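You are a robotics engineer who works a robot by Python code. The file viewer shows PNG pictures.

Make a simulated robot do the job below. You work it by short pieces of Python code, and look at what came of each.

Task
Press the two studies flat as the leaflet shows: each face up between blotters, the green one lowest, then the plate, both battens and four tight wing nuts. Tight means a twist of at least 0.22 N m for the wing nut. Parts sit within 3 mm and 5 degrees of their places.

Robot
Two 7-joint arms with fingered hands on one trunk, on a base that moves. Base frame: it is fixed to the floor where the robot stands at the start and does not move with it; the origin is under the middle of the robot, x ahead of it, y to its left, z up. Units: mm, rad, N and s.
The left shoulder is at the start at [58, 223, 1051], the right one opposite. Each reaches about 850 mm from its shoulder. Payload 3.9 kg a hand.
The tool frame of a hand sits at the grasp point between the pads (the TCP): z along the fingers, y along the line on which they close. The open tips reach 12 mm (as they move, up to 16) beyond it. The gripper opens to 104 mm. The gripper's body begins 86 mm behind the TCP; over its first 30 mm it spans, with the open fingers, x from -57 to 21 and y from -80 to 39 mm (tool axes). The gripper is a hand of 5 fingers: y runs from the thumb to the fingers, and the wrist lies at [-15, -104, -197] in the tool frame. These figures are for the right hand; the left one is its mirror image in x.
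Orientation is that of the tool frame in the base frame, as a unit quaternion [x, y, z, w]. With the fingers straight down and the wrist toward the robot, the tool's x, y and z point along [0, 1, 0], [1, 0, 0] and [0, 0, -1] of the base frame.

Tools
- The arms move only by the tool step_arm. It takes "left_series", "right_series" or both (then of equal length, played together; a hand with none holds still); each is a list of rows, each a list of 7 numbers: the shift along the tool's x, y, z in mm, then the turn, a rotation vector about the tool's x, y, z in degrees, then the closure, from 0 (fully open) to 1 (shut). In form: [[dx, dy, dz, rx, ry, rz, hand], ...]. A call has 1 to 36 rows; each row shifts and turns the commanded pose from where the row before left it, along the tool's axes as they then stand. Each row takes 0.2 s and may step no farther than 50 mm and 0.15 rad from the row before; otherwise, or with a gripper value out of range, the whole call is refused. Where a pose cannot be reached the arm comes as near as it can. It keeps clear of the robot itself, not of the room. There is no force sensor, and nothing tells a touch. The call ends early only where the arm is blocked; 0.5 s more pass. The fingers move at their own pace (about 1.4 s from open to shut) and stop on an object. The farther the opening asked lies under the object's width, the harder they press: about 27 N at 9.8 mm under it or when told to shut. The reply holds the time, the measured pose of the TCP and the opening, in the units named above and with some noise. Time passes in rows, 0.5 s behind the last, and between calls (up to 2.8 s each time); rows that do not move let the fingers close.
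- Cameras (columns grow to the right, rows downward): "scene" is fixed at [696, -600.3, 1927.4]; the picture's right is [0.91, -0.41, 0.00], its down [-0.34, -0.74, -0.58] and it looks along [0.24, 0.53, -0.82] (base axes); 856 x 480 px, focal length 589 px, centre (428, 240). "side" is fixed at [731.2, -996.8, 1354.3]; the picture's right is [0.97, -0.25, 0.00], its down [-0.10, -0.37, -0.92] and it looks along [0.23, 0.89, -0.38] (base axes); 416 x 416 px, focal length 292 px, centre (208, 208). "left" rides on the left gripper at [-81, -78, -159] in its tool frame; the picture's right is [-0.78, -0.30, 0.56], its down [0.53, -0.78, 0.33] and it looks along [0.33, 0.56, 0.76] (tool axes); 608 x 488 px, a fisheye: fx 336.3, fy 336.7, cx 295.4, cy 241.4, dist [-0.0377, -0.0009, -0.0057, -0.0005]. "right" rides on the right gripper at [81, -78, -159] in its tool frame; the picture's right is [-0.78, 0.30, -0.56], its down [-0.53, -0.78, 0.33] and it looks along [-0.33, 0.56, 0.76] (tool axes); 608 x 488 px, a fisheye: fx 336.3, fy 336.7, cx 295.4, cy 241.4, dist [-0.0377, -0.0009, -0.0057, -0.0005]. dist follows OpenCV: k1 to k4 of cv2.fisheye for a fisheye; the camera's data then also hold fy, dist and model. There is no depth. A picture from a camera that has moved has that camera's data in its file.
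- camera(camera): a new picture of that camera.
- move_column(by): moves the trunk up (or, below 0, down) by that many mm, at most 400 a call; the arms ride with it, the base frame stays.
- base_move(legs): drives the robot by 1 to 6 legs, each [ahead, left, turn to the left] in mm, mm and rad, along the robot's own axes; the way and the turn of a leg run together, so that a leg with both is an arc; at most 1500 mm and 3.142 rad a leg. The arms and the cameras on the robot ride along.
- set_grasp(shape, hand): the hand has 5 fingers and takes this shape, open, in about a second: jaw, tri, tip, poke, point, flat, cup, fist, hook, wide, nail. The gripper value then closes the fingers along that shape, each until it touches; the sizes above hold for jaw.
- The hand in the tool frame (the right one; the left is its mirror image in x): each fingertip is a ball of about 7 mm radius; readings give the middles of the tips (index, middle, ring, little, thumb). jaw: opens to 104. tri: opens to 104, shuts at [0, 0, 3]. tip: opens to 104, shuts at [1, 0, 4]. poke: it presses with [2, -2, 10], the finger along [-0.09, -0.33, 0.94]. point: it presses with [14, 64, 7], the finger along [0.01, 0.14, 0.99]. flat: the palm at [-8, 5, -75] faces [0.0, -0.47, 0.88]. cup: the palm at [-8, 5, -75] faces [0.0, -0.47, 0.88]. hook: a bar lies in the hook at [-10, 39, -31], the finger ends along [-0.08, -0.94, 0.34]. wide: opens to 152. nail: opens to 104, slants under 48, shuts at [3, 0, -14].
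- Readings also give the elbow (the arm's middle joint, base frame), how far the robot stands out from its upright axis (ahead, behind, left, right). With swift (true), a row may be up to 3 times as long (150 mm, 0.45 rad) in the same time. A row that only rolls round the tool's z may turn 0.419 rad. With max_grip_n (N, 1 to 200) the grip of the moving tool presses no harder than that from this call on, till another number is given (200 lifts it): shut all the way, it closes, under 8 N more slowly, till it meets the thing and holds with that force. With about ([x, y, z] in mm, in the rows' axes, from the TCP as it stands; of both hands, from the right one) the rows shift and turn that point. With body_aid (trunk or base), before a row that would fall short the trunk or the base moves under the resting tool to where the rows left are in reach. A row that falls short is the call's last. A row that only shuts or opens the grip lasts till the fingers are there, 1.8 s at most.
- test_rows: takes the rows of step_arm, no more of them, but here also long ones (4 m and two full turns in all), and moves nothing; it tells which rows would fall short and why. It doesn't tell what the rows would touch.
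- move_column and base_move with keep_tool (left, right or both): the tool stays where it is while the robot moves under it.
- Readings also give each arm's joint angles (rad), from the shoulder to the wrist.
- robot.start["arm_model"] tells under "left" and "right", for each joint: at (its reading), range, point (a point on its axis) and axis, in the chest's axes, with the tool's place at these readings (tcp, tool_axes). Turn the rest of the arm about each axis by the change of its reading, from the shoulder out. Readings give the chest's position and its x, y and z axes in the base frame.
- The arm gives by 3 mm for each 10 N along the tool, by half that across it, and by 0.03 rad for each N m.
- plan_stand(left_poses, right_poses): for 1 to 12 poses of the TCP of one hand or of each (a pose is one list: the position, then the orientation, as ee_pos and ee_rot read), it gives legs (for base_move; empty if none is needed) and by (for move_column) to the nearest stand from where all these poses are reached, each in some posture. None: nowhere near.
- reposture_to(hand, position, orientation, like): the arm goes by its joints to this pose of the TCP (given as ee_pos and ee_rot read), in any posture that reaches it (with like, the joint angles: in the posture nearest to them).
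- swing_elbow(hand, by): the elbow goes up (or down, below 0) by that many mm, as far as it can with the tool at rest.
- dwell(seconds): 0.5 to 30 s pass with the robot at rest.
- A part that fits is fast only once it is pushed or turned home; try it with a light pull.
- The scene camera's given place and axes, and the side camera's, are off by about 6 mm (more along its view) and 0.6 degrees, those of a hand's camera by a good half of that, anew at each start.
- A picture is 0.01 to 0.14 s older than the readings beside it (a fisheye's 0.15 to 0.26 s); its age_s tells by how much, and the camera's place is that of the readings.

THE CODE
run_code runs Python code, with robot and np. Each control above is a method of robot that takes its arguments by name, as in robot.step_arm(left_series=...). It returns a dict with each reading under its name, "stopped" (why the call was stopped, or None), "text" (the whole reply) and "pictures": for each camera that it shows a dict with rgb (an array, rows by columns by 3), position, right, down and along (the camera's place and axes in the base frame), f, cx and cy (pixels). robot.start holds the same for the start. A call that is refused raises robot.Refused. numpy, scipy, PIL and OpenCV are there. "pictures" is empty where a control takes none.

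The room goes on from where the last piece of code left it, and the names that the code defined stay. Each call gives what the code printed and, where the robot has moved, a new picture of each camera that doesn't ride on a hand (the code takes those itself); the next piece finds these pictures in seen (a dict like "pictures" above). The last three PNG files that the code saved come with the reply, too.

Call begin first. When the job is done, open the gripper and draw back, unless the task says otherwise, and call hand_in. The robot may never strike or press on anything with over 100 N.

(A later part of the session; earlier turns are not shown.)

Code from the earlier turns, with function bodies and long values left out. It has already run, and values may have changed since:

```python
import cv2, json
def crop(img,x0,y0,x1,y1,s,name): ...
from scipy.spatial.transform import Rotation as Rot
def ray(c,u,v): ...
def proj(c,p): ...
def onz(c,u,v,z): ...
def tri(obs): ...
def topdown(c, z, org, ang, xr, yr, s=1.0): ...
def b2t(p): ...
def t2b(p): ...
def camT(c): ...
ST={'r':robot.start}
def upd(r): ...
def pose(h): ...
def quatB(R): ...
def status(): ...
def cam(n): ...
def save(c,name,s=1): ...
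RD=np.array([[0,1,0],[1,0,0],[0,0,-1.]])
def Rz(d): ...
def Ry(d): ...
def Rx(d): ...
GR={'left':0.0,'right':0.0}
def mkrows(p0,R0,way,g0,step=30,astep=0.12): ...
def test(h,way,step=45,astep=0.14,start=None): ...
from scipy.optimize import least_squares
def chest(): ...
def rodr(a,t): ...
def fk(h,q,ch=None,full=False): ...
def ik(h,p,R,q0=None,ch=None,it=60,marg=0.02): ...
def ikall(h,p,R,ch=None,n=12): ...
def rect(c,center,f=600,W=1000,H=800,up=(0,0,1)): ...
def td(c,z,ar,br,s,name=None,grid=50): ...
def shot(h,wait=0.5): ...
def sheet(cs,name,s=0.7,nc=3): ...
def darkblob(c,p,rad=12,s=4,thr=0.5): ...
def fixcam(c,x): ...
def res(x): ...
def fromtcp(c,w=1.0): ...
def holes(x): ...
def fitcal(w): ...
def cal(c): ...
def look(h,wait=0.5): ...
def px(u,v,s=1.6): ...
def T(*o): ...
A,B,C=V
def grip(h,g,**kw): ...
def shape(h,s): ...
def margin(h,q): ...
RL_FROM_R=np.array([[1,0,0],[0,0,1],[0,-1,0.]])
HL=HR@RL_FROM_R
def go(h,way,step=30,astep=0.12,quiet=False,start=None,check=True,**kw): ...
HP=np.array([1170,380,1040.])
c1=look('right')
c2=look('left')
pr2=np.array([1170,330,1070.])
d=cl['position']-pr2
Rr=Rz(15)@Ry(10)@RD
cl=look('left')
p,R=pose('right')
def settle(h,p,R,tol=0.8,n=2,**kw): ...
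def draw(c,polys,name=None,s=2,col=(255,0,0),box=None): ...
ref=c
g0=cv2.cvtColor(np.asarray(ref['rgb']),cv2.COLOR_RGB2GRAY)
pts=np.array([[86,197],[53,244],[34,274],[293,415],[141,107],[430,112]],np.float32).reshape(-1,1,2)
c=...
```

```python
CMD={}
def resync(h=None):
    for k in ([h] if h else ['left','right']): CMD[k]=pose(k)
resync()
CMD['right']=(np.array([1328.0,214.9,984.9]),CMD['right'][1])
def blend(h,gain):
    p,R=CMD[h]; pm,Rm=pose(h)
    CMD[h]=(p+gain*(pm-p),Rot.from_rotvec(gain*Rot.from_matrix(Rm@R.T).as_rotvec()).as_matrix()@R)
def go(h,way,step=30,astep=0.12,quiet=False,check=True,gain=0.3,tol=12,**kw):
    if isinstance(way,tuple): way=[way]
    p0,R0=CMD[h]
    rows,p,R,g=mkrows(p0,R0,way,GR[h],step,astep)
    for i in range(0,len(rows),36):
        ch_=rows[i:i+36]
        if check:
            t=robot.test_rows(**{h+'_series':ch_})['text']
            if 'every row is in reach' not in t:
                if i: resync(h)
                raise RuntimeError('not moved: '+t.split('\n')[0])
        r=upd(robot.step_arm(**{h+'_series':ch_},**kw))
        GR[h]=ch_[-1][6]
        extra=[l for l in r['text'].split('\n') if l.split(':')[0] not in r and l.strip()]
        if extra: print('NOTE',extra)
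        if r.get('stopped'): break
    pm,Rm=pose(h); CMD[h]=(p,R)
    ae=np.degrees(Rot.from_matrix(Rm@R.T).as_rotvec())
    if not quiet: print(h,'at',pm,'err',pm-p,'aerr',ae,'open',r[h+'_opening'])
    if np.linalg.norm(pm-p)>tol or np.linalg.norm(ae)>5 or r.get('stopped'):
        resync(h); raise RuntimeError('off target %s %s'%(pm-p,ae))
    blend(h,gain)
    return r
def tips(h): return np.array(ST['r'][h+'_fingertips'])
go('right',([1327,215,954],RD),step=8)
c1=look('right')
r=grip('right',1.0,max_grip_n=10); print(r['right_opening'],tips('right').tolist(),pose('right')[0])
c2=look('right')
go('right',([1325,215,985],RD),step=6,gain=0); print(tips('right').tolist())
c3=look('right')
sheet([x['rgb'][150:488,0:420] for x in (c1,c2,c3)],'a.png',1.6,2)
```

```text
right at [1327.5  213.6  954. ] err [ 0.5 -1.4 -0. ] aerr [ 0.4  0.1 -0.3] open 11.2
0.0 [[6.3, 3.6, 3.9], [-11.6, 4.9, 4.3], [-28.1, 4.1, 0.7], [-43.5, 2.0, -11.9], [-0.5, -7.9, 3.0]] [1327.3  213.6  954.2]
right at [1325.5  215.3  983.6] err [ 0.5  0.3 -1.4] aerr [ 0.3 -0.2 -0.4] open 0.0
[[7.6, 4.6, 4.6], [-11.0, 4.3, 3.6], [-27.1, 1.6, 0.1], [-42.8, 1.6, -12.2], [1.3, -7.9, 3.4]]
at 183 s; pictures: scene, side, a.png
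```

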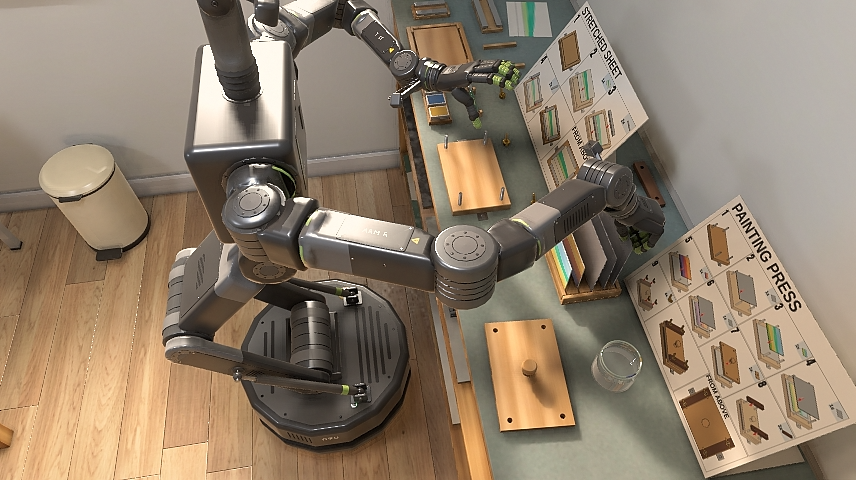

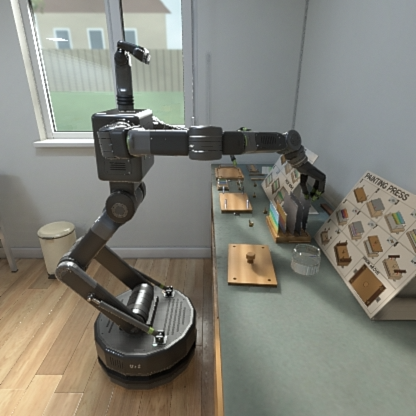

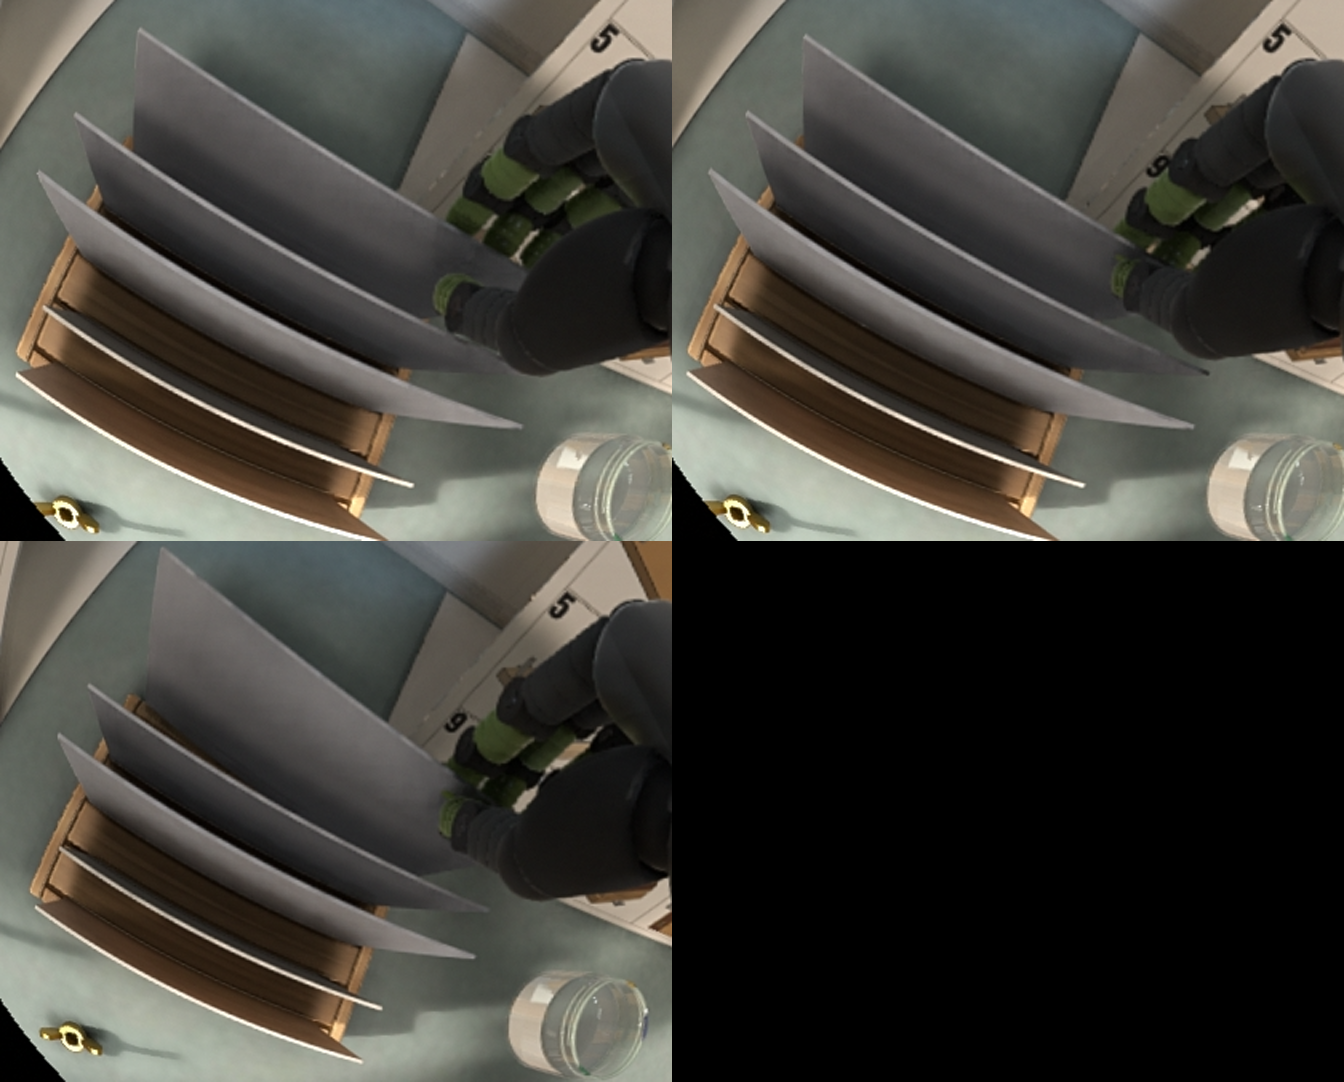

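```python
go('right',([1325,215,1040],RD),step=10)
go('right',([1315,215,1125],RD),step=15)
c1=look('right'); c2=look('left')
save(c1,'a.png',1.6); save(c2,'b.png',1.6); print(tips('right').tolist())
```

```text
right at [1324.8  216.9 1039.1] err [-0.2  1.9 -0.9] aerr [ 0.3 -0.2 -0.4] open 0.0
right at [1315.1  214.2 1125.8] err [ 0.1 -0.8  0.8] aerr [ 0.3 -0.4 -0.4] open 0.0
[[6.6, 5.5, 3.9], [-11.5, 3.5, 3.6], [-27.2, 2.0, 0.2], [-42.8, 1.6, -12.2], [0.1, -7.0, 3.1]]
at 187 s; pictures: scene, side, a.png, b.png
```

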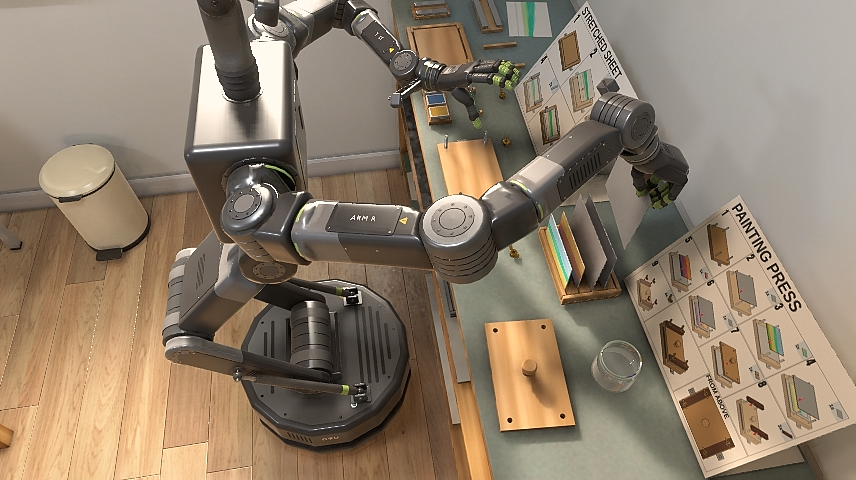

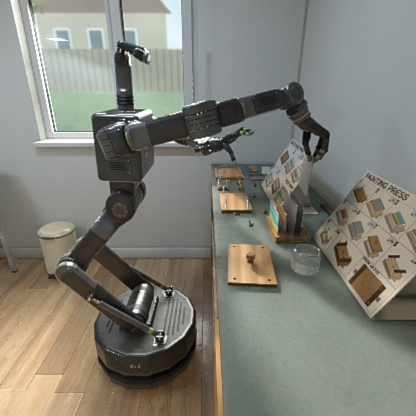

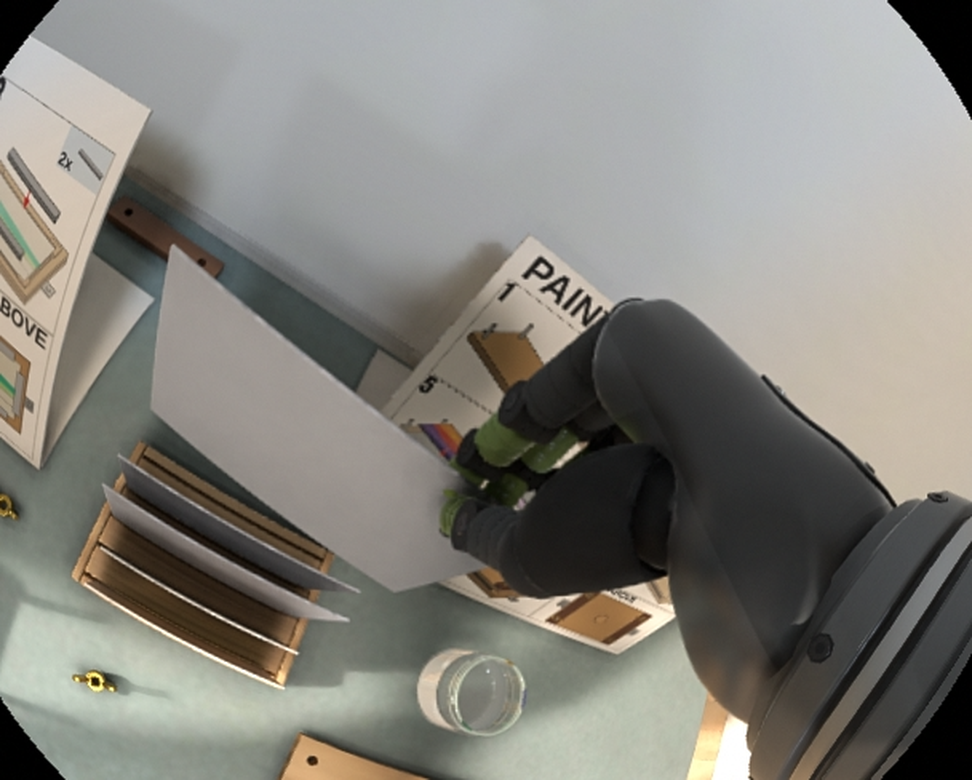

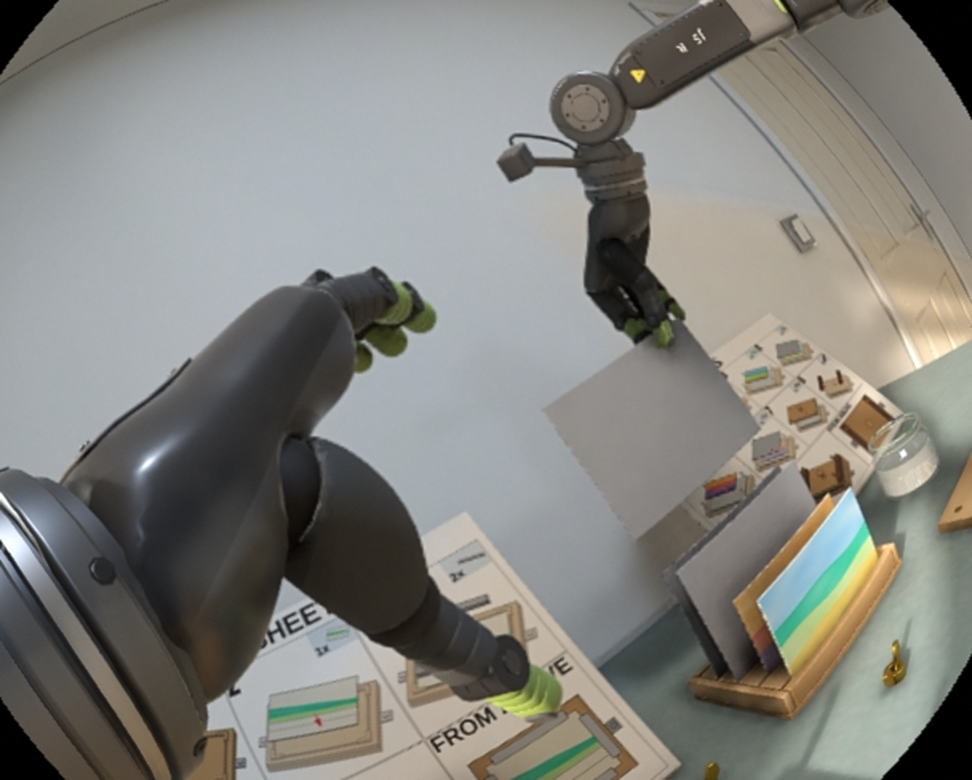

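```python
p,R=pose('right')
TL=T((c1,173,243),(c2,542,409));BL=T((c1,150,407),(c2,637,541));BR=T((c1,393,592),(c2,760,431))
for x in (TL,BL,BR): print(x, R.T@(x[0]-p))
print(np.linalg.norm(TL[0]-BL[0]),np.linalg.norm(BR[0]-BL[0]))
def frame3(TL,BL,BR):
    u=BL-BR;u/=np.linalg.norm(u); v=TL-BL; v-=u*(u@v); v/=np.linalg.norm(v)
    return (TL+BR)/2,np.array([u,v,np.cross(u,v)]).T   # axes as the left tool: x=left, y=top, z=into the face
sc,sR=frame3(TL[0],BL[0],BR[0]); print(sc,np.round(sR,3).tolist())
relR=R.T@sR; relp=R.T@(sc-p); print(relp,np.degrees(Rot.from_matrix(relR@RL_FROM_R.T).as_rotvec()))
SP=np.array([1160,370,1050.])
Rr=HL@relR.T; pr=SP-Rr@relp; print(pr)
go('right',[([1200,260,1130],Rz(-20)@Ry(8)@RD),(pr,Rr)],step=15,astep=0.05)
c1=look('right'); c2=look('left')
save(c1,'a.png',1.6); save(c2,'b.png',1.6); print(tips('right').tolist())
```

```text
(array([1334.3,  348.4, 1126. ]), [0.5, 0.5]) [134.6  18.    0.1]
(array([1321.5,  343. ,  989.7]), [1.2, 1.2]) [128.5   4.8 136.3]
(array([1298.2,  177.3,  998.8]), [1.5, 1.5]) [-37.3 -17.3 126.3]
136.93334109350786 167.5795133442265
[1316.2  262.8 1062.4] [[0.139, 0.093, 0.986], [0.989, 0.042, -0.144], [-0.054, 0.995, -0.087]]
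[48.7  0.3 63.2] [ 5.4 -3.1  7.7]
[1146.7  313.4 1104.6]
right at [1146.   314.4 1103.8] err [-0.7  1.1 -0.8] aerr [ 0.   0.1 -0.2] open 0.0
[[6.6, 5.5, 3.9], [-11.5, 3.5, 3.6], [-28.0, 2.5, -0.1], [-42.8, 1.6, -12.2], [-0.4, -8.2, 2.7]]
at 191 s; pictures: scene, side, a.png, b.png
```

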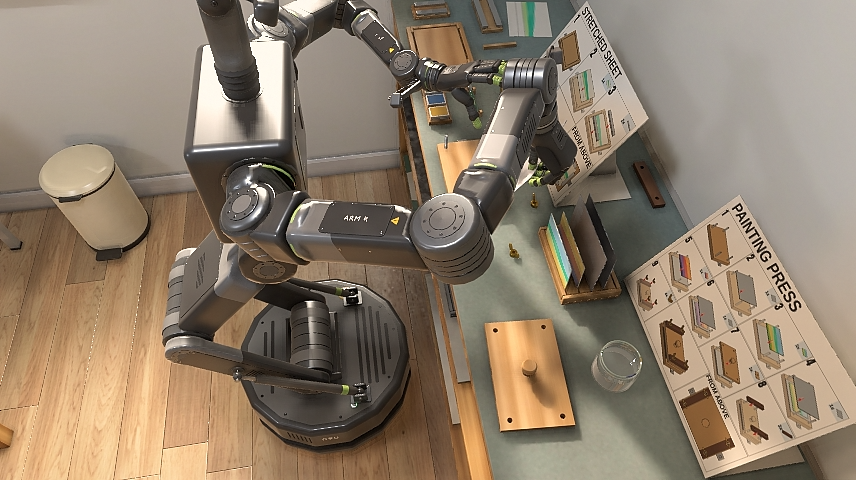

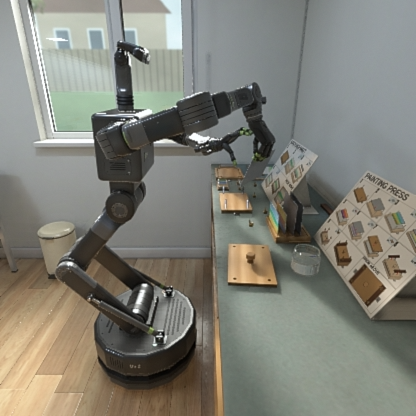

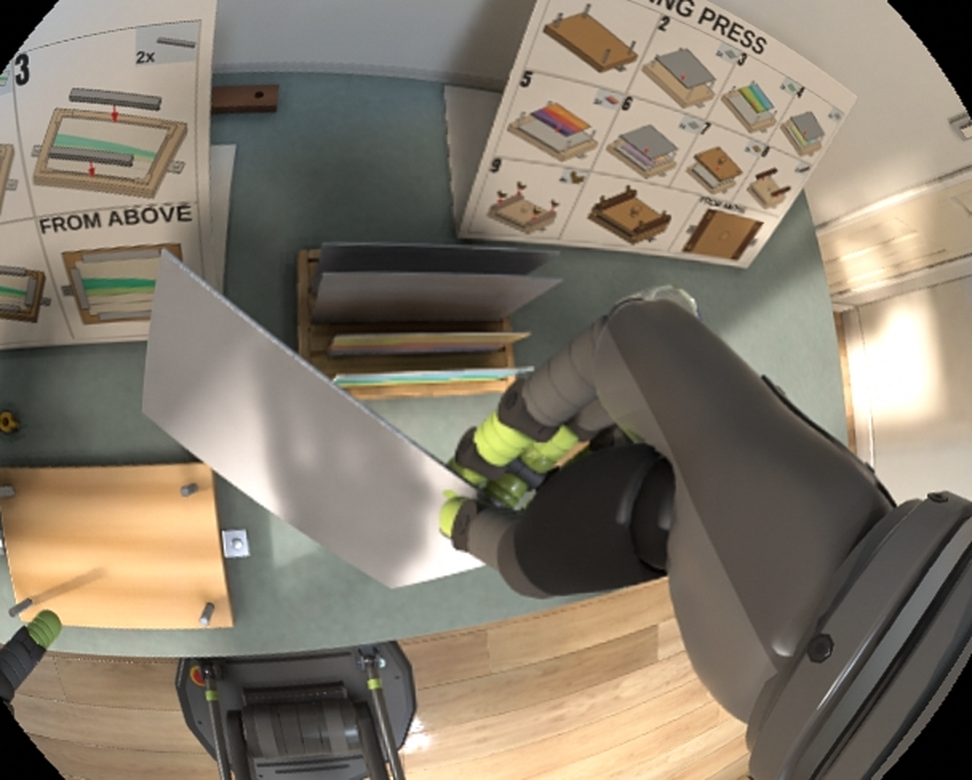

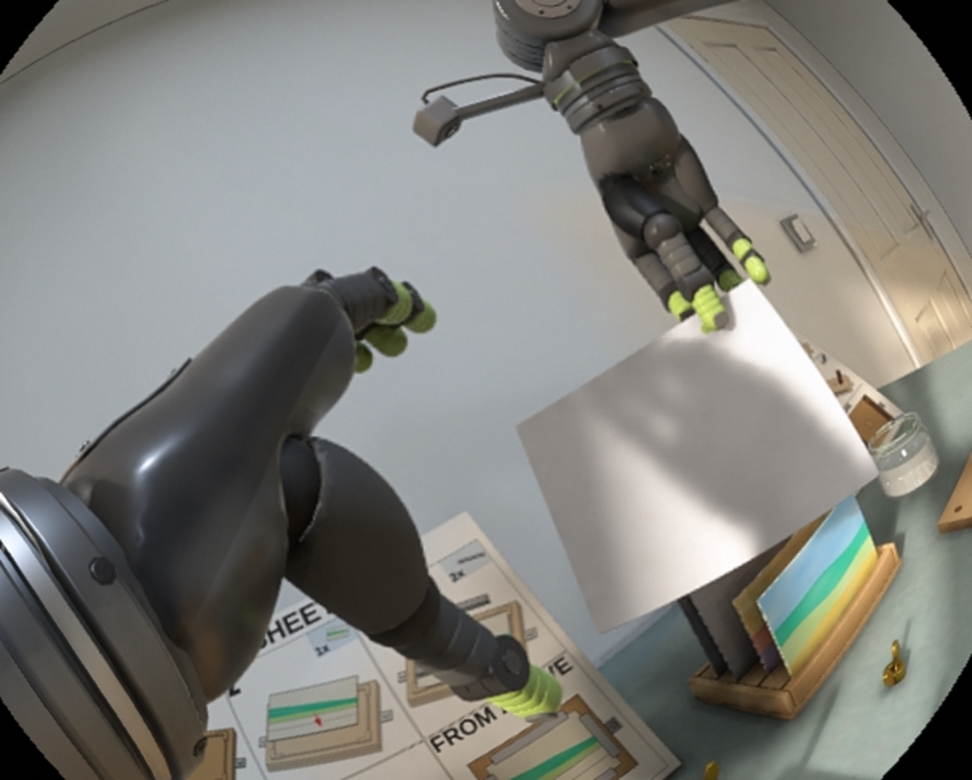

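```python
from scipy.ndimage import map_coordinates, gaussian_filter
def corners(p,R,wh): 
    w,h=wh[0]/2,wh[1]/2
    return p+np.array([[w,h,0],[-w,h,0],[-w,-h,0],[w,-h,0]])@R.T   # TL,TR,BR,BL
def applyx(p,R,x): return p+x[:3],Rot.from_rotvec(x[3:6]/100).as_matrix()@R
def fitcorn(p,R,wh,obs,free_size=False):
    def f(x):
        pp,RR=applyx(p,R,x); C_=corners(pp,RR,np.array(wh)+(x[6:8] if free_size else 0))
        return np.concatenate([proj(c,C_[j])-np.array(px(u,v)) for c,j,u,v in obs]+[x[6:8]*0.01])
    s=least_squares(f,np.zeros(8)); print('corner rms',np.sqrt(np.mean(s.fun**2)).round(2),'size',np.array(wh)+s.x[6:8])
    return applyx(p,R,s.x)
def edgeobs(c,segs,rng_=3,n=25,ming=4):
    img=gaussian_filter(np.asarray(c['rgb']).astype(float),(0.6,0.6,0)); out=[]
    for k,(A_,B_) in enumerate(segs):
        for t in np.linspace(0.05,0.95,n):
            P_=A_+(B_-A_)*t; uv=proj(c,P_); d=proj(c,P_+(B_-A_)*0.01)-uv; d/=np.linalg.norm(d); nn=np.array([-d[1],d[0]])
            if not(4<uv[0]<img.shape[1]-4 and 4<uv[1]<img.shape[0]-4): continue
            ss=np.arange(-rng_-.5,rng_+.51,0.25); prof=0
            for o in (-1,0,1):
                Q=uv+ss[:,None]*nn+o*d
                prof=prof+np.stack([map_coordinates(img[...,ch],[Q[:,1],Q[:,0]],order=1) for ch in range(3)],-1)/3
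            g=np.linalg.norm(prof[4:]-prof[:-4],axis=1); i=int(np.argmax(g))
            if i==0 or i==len(g)-1 or g[i]<ming: continue
            lo,hi=max(0,i-3),min(len(g),i+4); wgt=np.maximum(g[lo:hi]-0.6*g[i],0); s0=(ss[2:-2][lo:hi]*wgt).sum()/wgt.sum()
            out.append((k,t,uv+s0*nn,nn))
    return out
def fitedges(p,R,wh,cams,rngs=(4,2.5,1.5),dof=None,free_size=False,edges=(0,1,2,3),prior=0.02,verbose=True):
    wh=np.array(wh,float); mask=np.ones(8); 
    if dof is not None: mask[:6]=dof
    if not free_size: mask[6:]=0
    for rg in rngs:
        C_=corners(p,R,wh); obs=[]
        for c in cams:
            o=[x for x in edgeobs(c,[(C_[i],C_[(i+1)%4]) for i in range(4)],rg) if x[0] in edges]
            obs.append((c,np.array([x[0] for x in o]),np.array([x[1] for x in o]),np.array([x[2] for x in o]),np.array([x[3] for x in o])))
        def f(x):
            x_=x*mask; pp,RR=applyx(p,R,x_); C2=corners(pp,RR,wh+x_[6:8]); r=[]
            for c,k,t,uv,nn in obs:
                if len(k)==0: continue
                P_=C2[k]+(C2[(k+1)%4]-C2[k])*t[:,None]; r.append(((proj(c,P_)-uv)*nn).sum(1))
            return np.concatenate(r+[x*prior])
        s=least_squares(f,np.zeros(8),loss='cauchy',f_scale=0.4); x=s.x*mask
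        p,R=applyx(p,R,x); wh=wh+x[6:8]
    if verbose:
        i=0;txt=[]
        for c,k,t,uv,nn in obs:
            rr=s.fun[i:i+len(k)];i+=len(k); txt.append([(int((np.abs(rr[k==e])<0.7).sum())) for e in range(4)])
        print('inliers per edge',txt,'med',np.median(np.abs(s.fun[:-8])).round(2),'size',wh)
    return p,R,wh
def outline(p,R,wh): C_=corners(p,R,wh); return np.vstack([C_,C_[:1]])
BW=(167.5,136.5)
sp,sR=fitcorn(SP,HL,BW,[(c1,0,165,249),(c1,3,141,409),(c1,2,393,588),(c2,0,516,427),(c2,1,751,277),(c2,2,880,473),(c2,3,602,633)],True)
print(sp,np.degrees(Rot.from_matrix(HL.T@sR).as_rotvec()))
sp,sR,wh=fitedges(sp,sR,BW,[c1,c2],free_size=True)
print(sp,np.degrees(Rot.from_matrix(HL.T@sR).as_rotvec()))
for cc in (c1,c2):
    a_,b_,_=fitedges(sp,sR,wh,[cc]); print(sR.T@(a_-sp),np.degrees(Rot.from_matrix(sR.T@b_).as_rotvec()))
save(np.hstack([draw(c1,[outline(sp,sR,wh)],box=(50,120,400,420)),draw(c2,[outline(sp,sR,wh)],box=(258,120,608,420))]),'a.png')
```

```text
corner rms 0.84 size [168.9 134.7]
[1158.9  371.3 1052.3] [-0.3  1.5  0.9]
inliers per edge [[15, 15, 24, 24], [23, 25, 22, 19]] med 0.19 size [169.7 136. ]
[1158.7  371.9 1052.4] [0.4 1.9 0.8]
inliers per edge [[14, 17, 24, 25]] med 0.15 size [169.7 136. ]
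[ 0.   0.7 -0.4] [-0.2  0.1  0.3]
inliers per edge [[23, 25, 22, 25]] med 0.05 size [169.7 136. ]
[-0.1  0.1  0.8] [-0.5 -0.2 -0.1]
at 191 s; pictures: a.png
```

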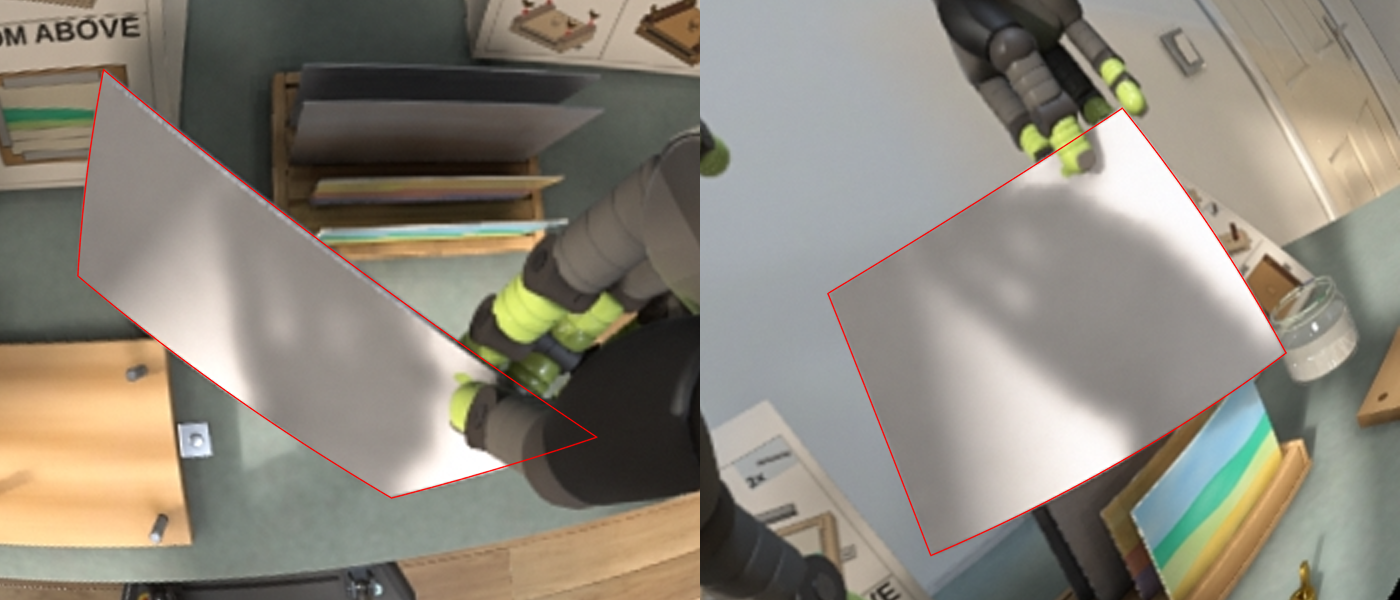

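```python
BW=(168.5,136.)
RLS=Ry(8.5)
def left_for_sheet(sp,sR,zc,xoff=10,back=0,RLS=RLS):
    Rl=sR@RLS.T
    return sp+sR@np.array([xoff,0,1.0-back])-Rl@np.array([0,0,zc]),Rl
grip('left',0.0)
pl,Rl=left_for_sheet(sp,sR,-8,back=35)
go('left',[(left_for_sheet(sp,sR,-8,xoff=25,back=80)[0],Rl),(pl,Rl)],step=15)
c1=look('right'); c2=look('left')
sp2,sR2,_=fitedges(sp,sR,BW,[c1,c2]); print(sR.T@(sp2-sp),np.degrees(Rot.from_matrix(sR.T@sR2).as_rotvec()))
for cc in (c1,c2):
    a_,b_,_=fitedges(sp2,sR2,BW,[cc]); print(sR2.T@(a_-sp2),np.degrees(Rot.from_matrix(sR2.T@b_).as_rotvec()))
sp,sR=sp2,sR2
draw(c1,[outline(sp,sR,BW)],'a.png',s=1.6);draw(c2,[outline(sp,sR,BW)],'b.png',s=1.6)
```

```text
left at [1144.8  393.3 1062.4] err [-0.8  0.1 -1.4] aerr [-0.1  0.2  0.2] open 152.0
inliers per edge [[16, 14, 12, 2], [22, 25, 20, 5]] med 0.23 size [168.5 136. ]
[-1.6 -0.1  0.4] [ 0.1 -0.1 -0. ]
inliers per edge [[16, 17, 12, 22]] med 0.11 size [168.5 136. ]
[ 0.4  2.9 -1.2] [-0.5  0.2 -0.1]
inliers per edge [[23, 25, 17, 5]] med 0.08 size [168.5 136. ]
[ 0.1 -0.1 -0.2] [ 0.  -0.3  0.1]
at 196 s; pictures: scene, side, a.png, b.png
```

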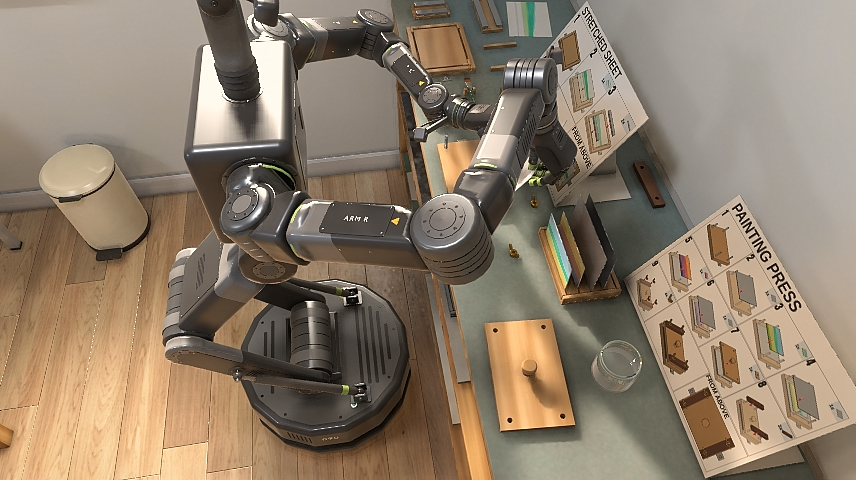

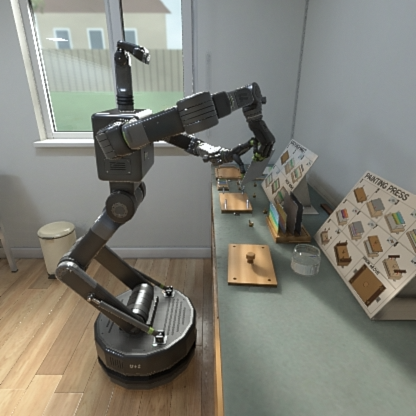

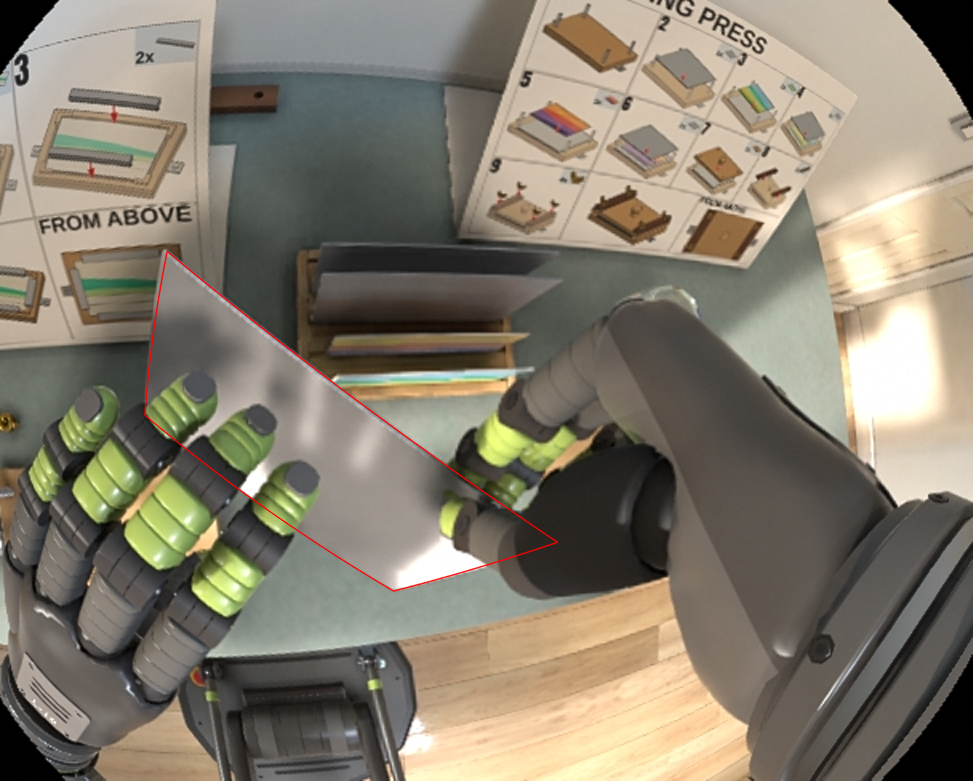

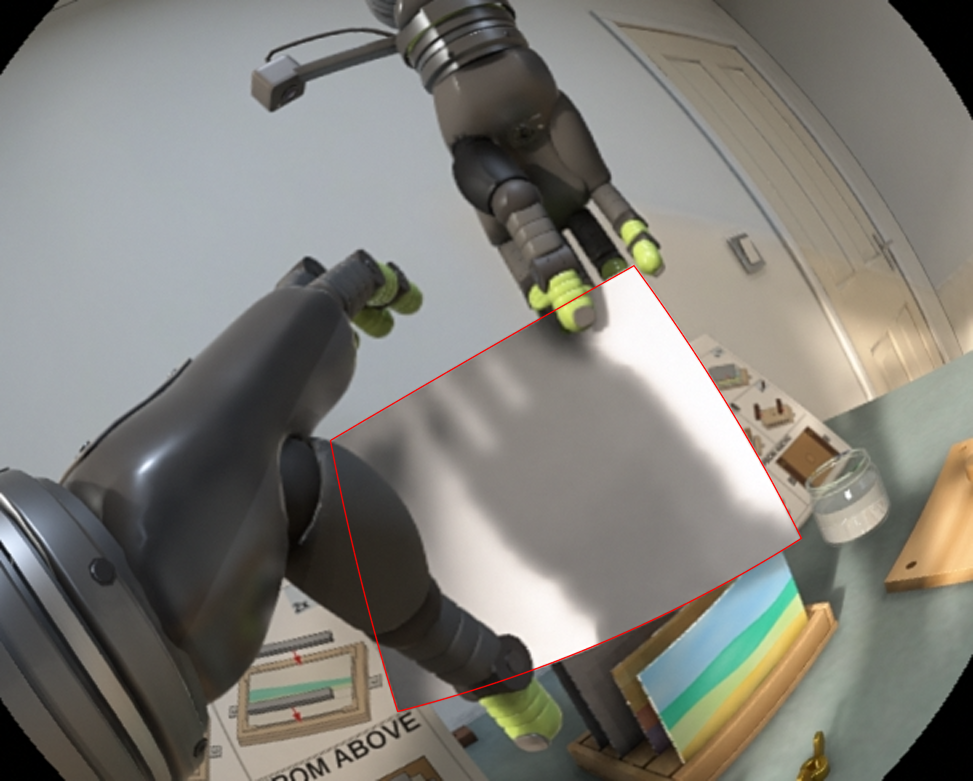

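```python
pl,Rl=left_for_sheet(sp,sR,-7.5)
go('left',(pl,Rl),step=8)
c2a=look('left'); c1a=look('right')
r=grip('left',0.3,max_grip_n=4); print(r['left_opening'],tips('left').tolist())
upd(robot.dwell(seconds=1.0))
c1=look('right'); c2=look('left'); print(ST['r']['left_opening'],tips('left').tolist())
def inhand(h,p,R): 
    pm,Rm=pose(h); return Rm.T@(p-pm),Rm.T@R
sp2,sR2,_=fitedges(sp,sR,BW,[c2],rngs=(6,3,1.5)); print(sR.T@(sp2-sp),np.degrees(Rot.from_matrix(sR.T@sR2).as_rotvec()))
a_,b_=inhand('left',sp2,sR2); print('in left',a_,np.degrees(Rot.from_matrix(b_).as_rotvec()))
draw(c1,[outline(sp2,sR2,BW)],'a.png',s=1.6);draw(c2,[outline(sp2,sR2,BW)],'b.png',s=1.6)
```

```text
left at [1170.   373.4 1047.5] err [ 0.5  0.7 -1.2] aerr [0.  0.2 0.2] open 152.0
116.2 [[-5.3, 72.3, -5.8], [11.2, 62.5, 2.2], [26.8, 61.8, -1.1], [44.1, 58.8, -19.4], [0.2, -63.6, -1.0]]
107.2 [[-6.1, 61.8, -0.9], [11.2, 52.8, 4.5], [26.7, 53.8, 0.8], [44.0, 52.3, -17.2], [-0.1, -56.9, 1.2]]
inliers per edge [[3, 1, 4, 6]] med 0.17 size [168.5 136. ]
[-3.2  0.1  0.2] [ 0.3  1.6 -0.8]
in left [-14.1   1.1  -6.2] [ 0.2 10.1 -0.7]
at 202 s; pictures: scene, side, a.png, b.png
```

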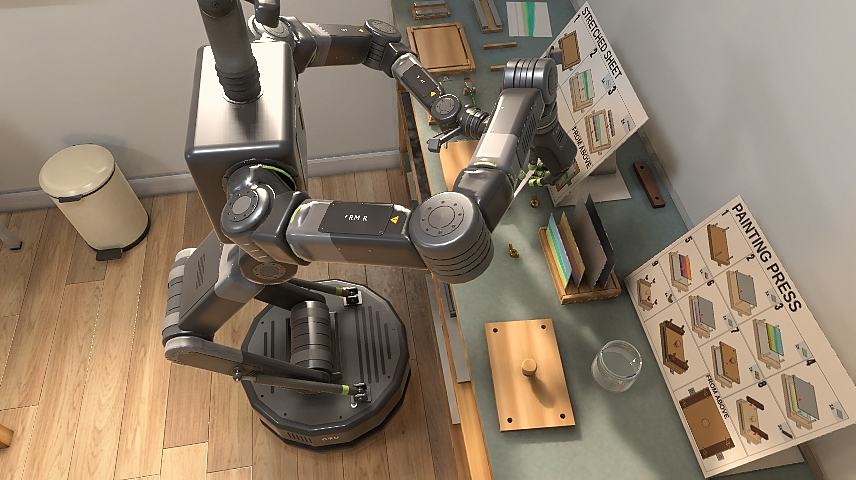

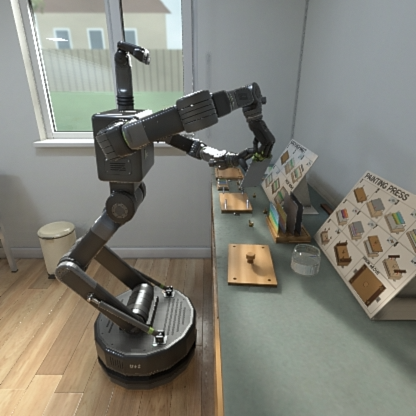

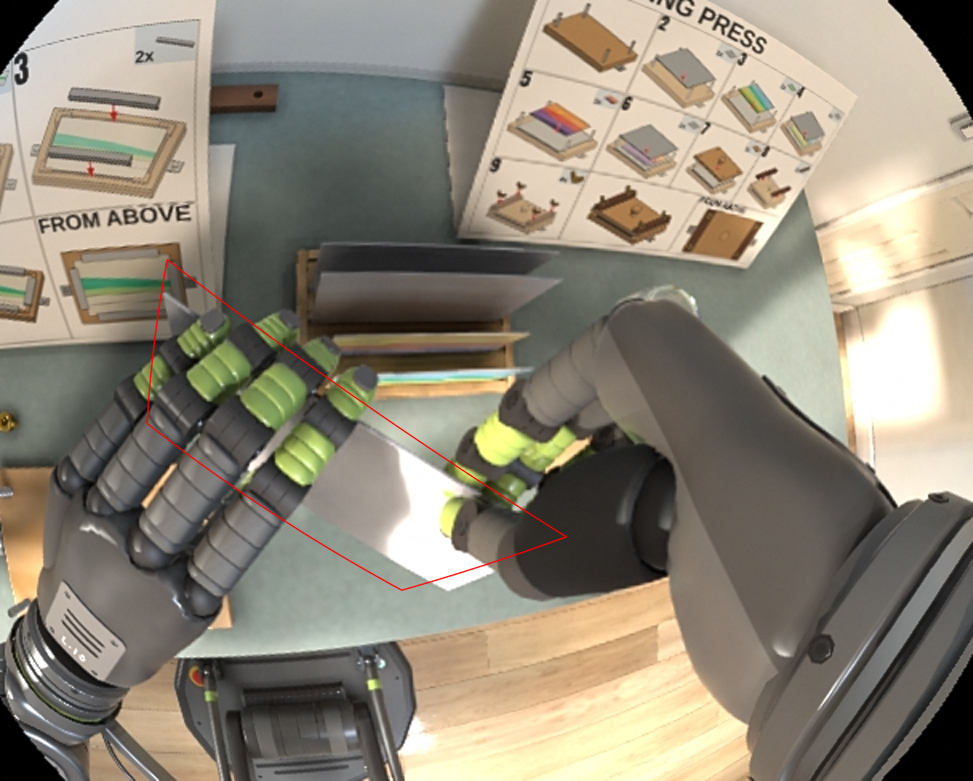

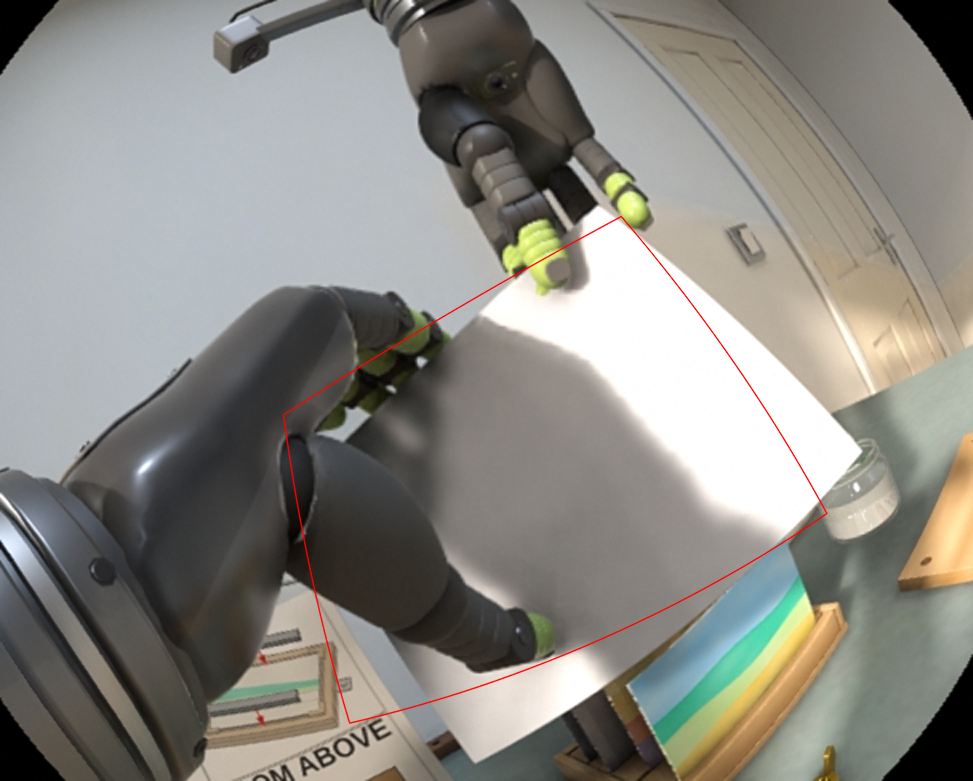

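```python
grip('left',0.0)
p,R=CMD['left']; go('left',(p+R@[0,0,-70],R),step=15)
c1=look('right'); c2=look('left')
p,R=c2a['tcp']
tp=[p+R@np.array(t) for t in [[-5.5,82,-13.4],[10.9,83.5,-13.2],[28.1,83,-17.1],[-0.8,-82.6,-14.2]]]
save(np.hstack([draw(c1a,[outline(sp,sR,BW)]+tp,s=2.5,box=(60,120,330,420)),draw(c2a,[outline(sp,sR,BW)]+tp,s=2.5,box=(160,188,430,488))]),'a.png')
save(c1,'b.png',1.6);save(c2,'c.png',1.6); print(tips('right').tolist())
```

```text
left at [1128.4  420.3 1079.3] err [1.6 0.9 1. ] aerr [-0.1  0.   0. ] open 151.8
[[6.2, 4.7, 3.6], [-11.5, 3.5, 3.6], [-26.6, 1.9, -0.1], [-42.8, 1.6, -12.2], [0.5, -7.9, 3.1]]
at 205 s; pictures: scene, side, a.png, b.png, c.png
```

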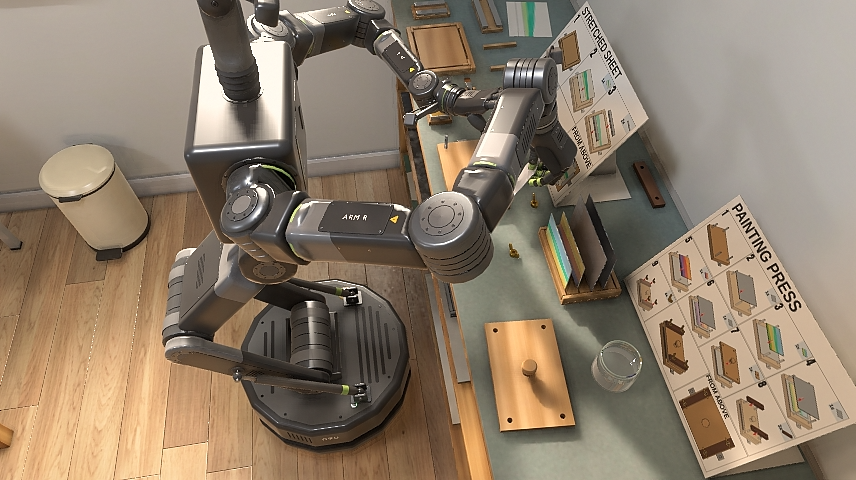

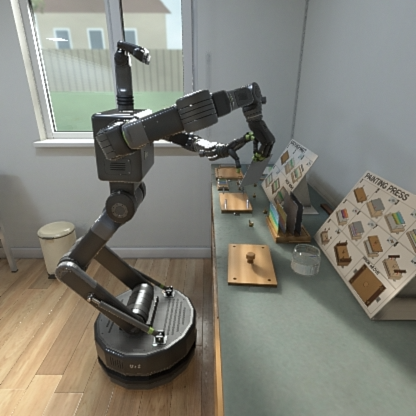

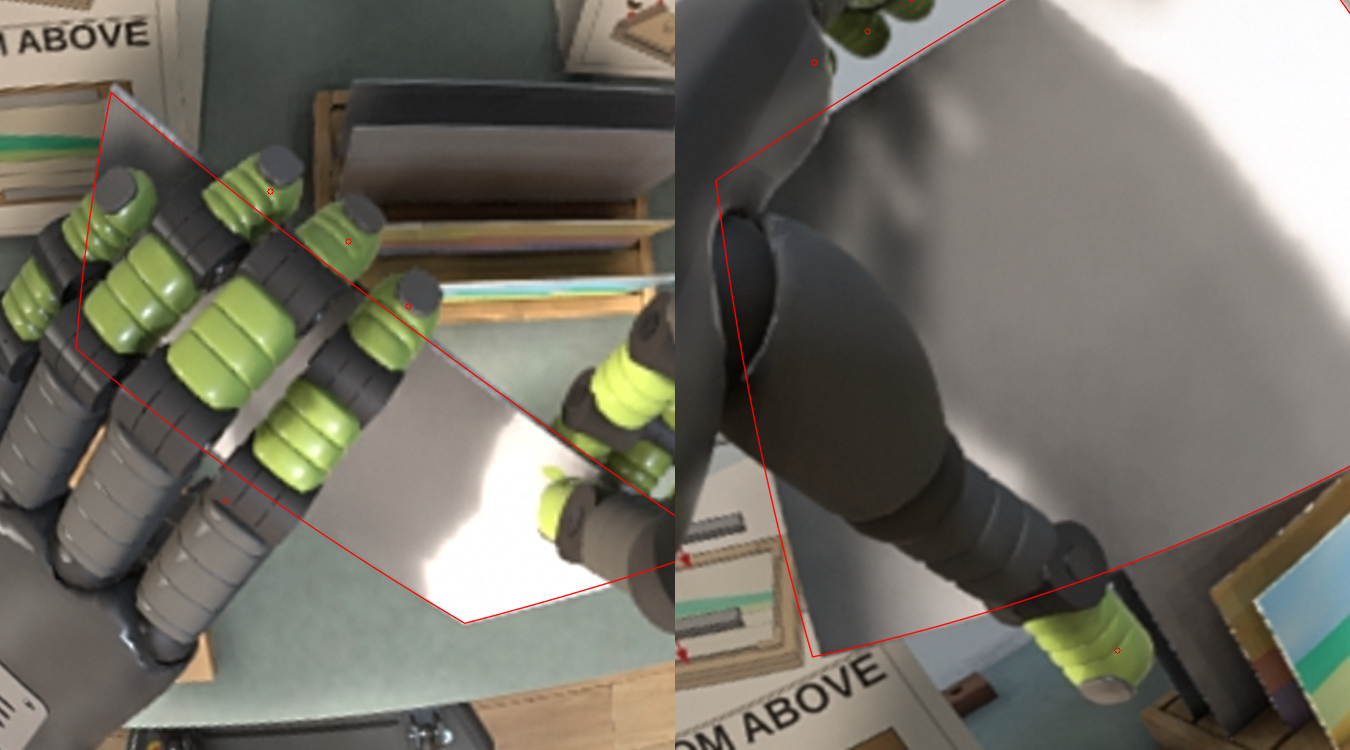

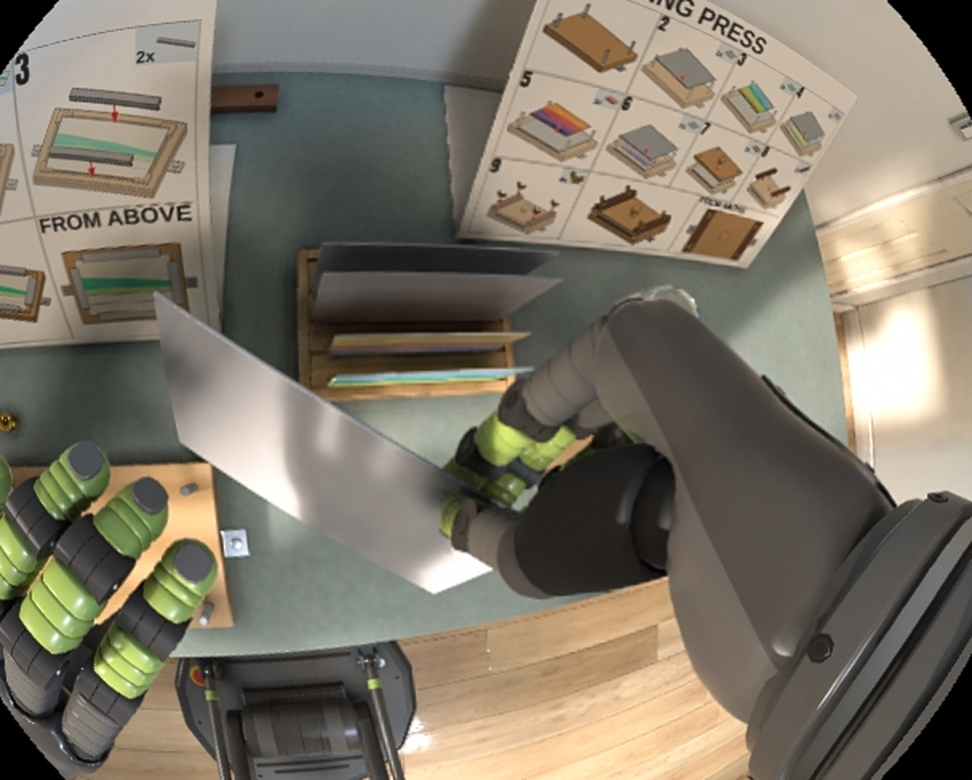

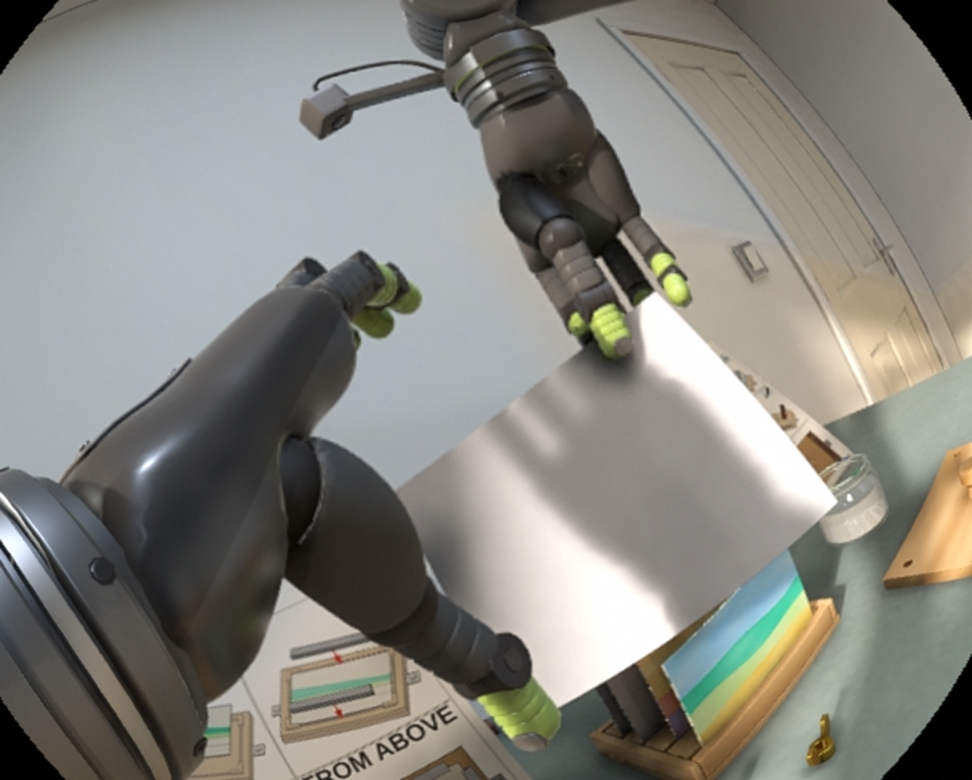

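```python
go('left',(HP+HL@[60,0,-140],HL))
c1=look('right'); c2=look('left')
sp,sR=fitcorn(sp,sR,BW,[(c1,0,153,291),(c1,3,180,441),(c1,2,435,593)]) 
Rr=pose('right')[1]
save(c2,'b.png',1.6)
# base fit from earlier views
bp,bR,bwh=fitedges(np.array([1089,548.7,837.]),RD.copy(),(220,140),[A,C,c1],rngs=(3,2,1.5),dof=[1,1,1,0,0,1],free_size=True,edges=(0,1,3))
print(bp,np.degrees(Rot.from_matrix(bR@RD.T).as_rotvec()),bwh)
save(np.hstack([draw(A,[outline(bp,bR,bwh)],s=2.5,box=(290,120,570,390)),draw(C,[outline(bp,bR,bwh)],s=2.5,box=(30,110,310,380))]),'a.png')
```

```text
left at [1112.1  508.1 1100.3] err [0.8 0.6 1.1] aerr [ 0.  -0.1 -0.2] open 151.8
corner rms 0.0 size [168.5 136. ]
inliers per edge [[24, 18, 0, 17], [24, 18, 0, 13], [24, 19, 0, 8]] med 0.19 size [221. 234.]
[1040.8  549.   838.8] [0.  0.  0.6] [221. 234.]
at 208 s; pictures: scene, side, b.png, a.png
```

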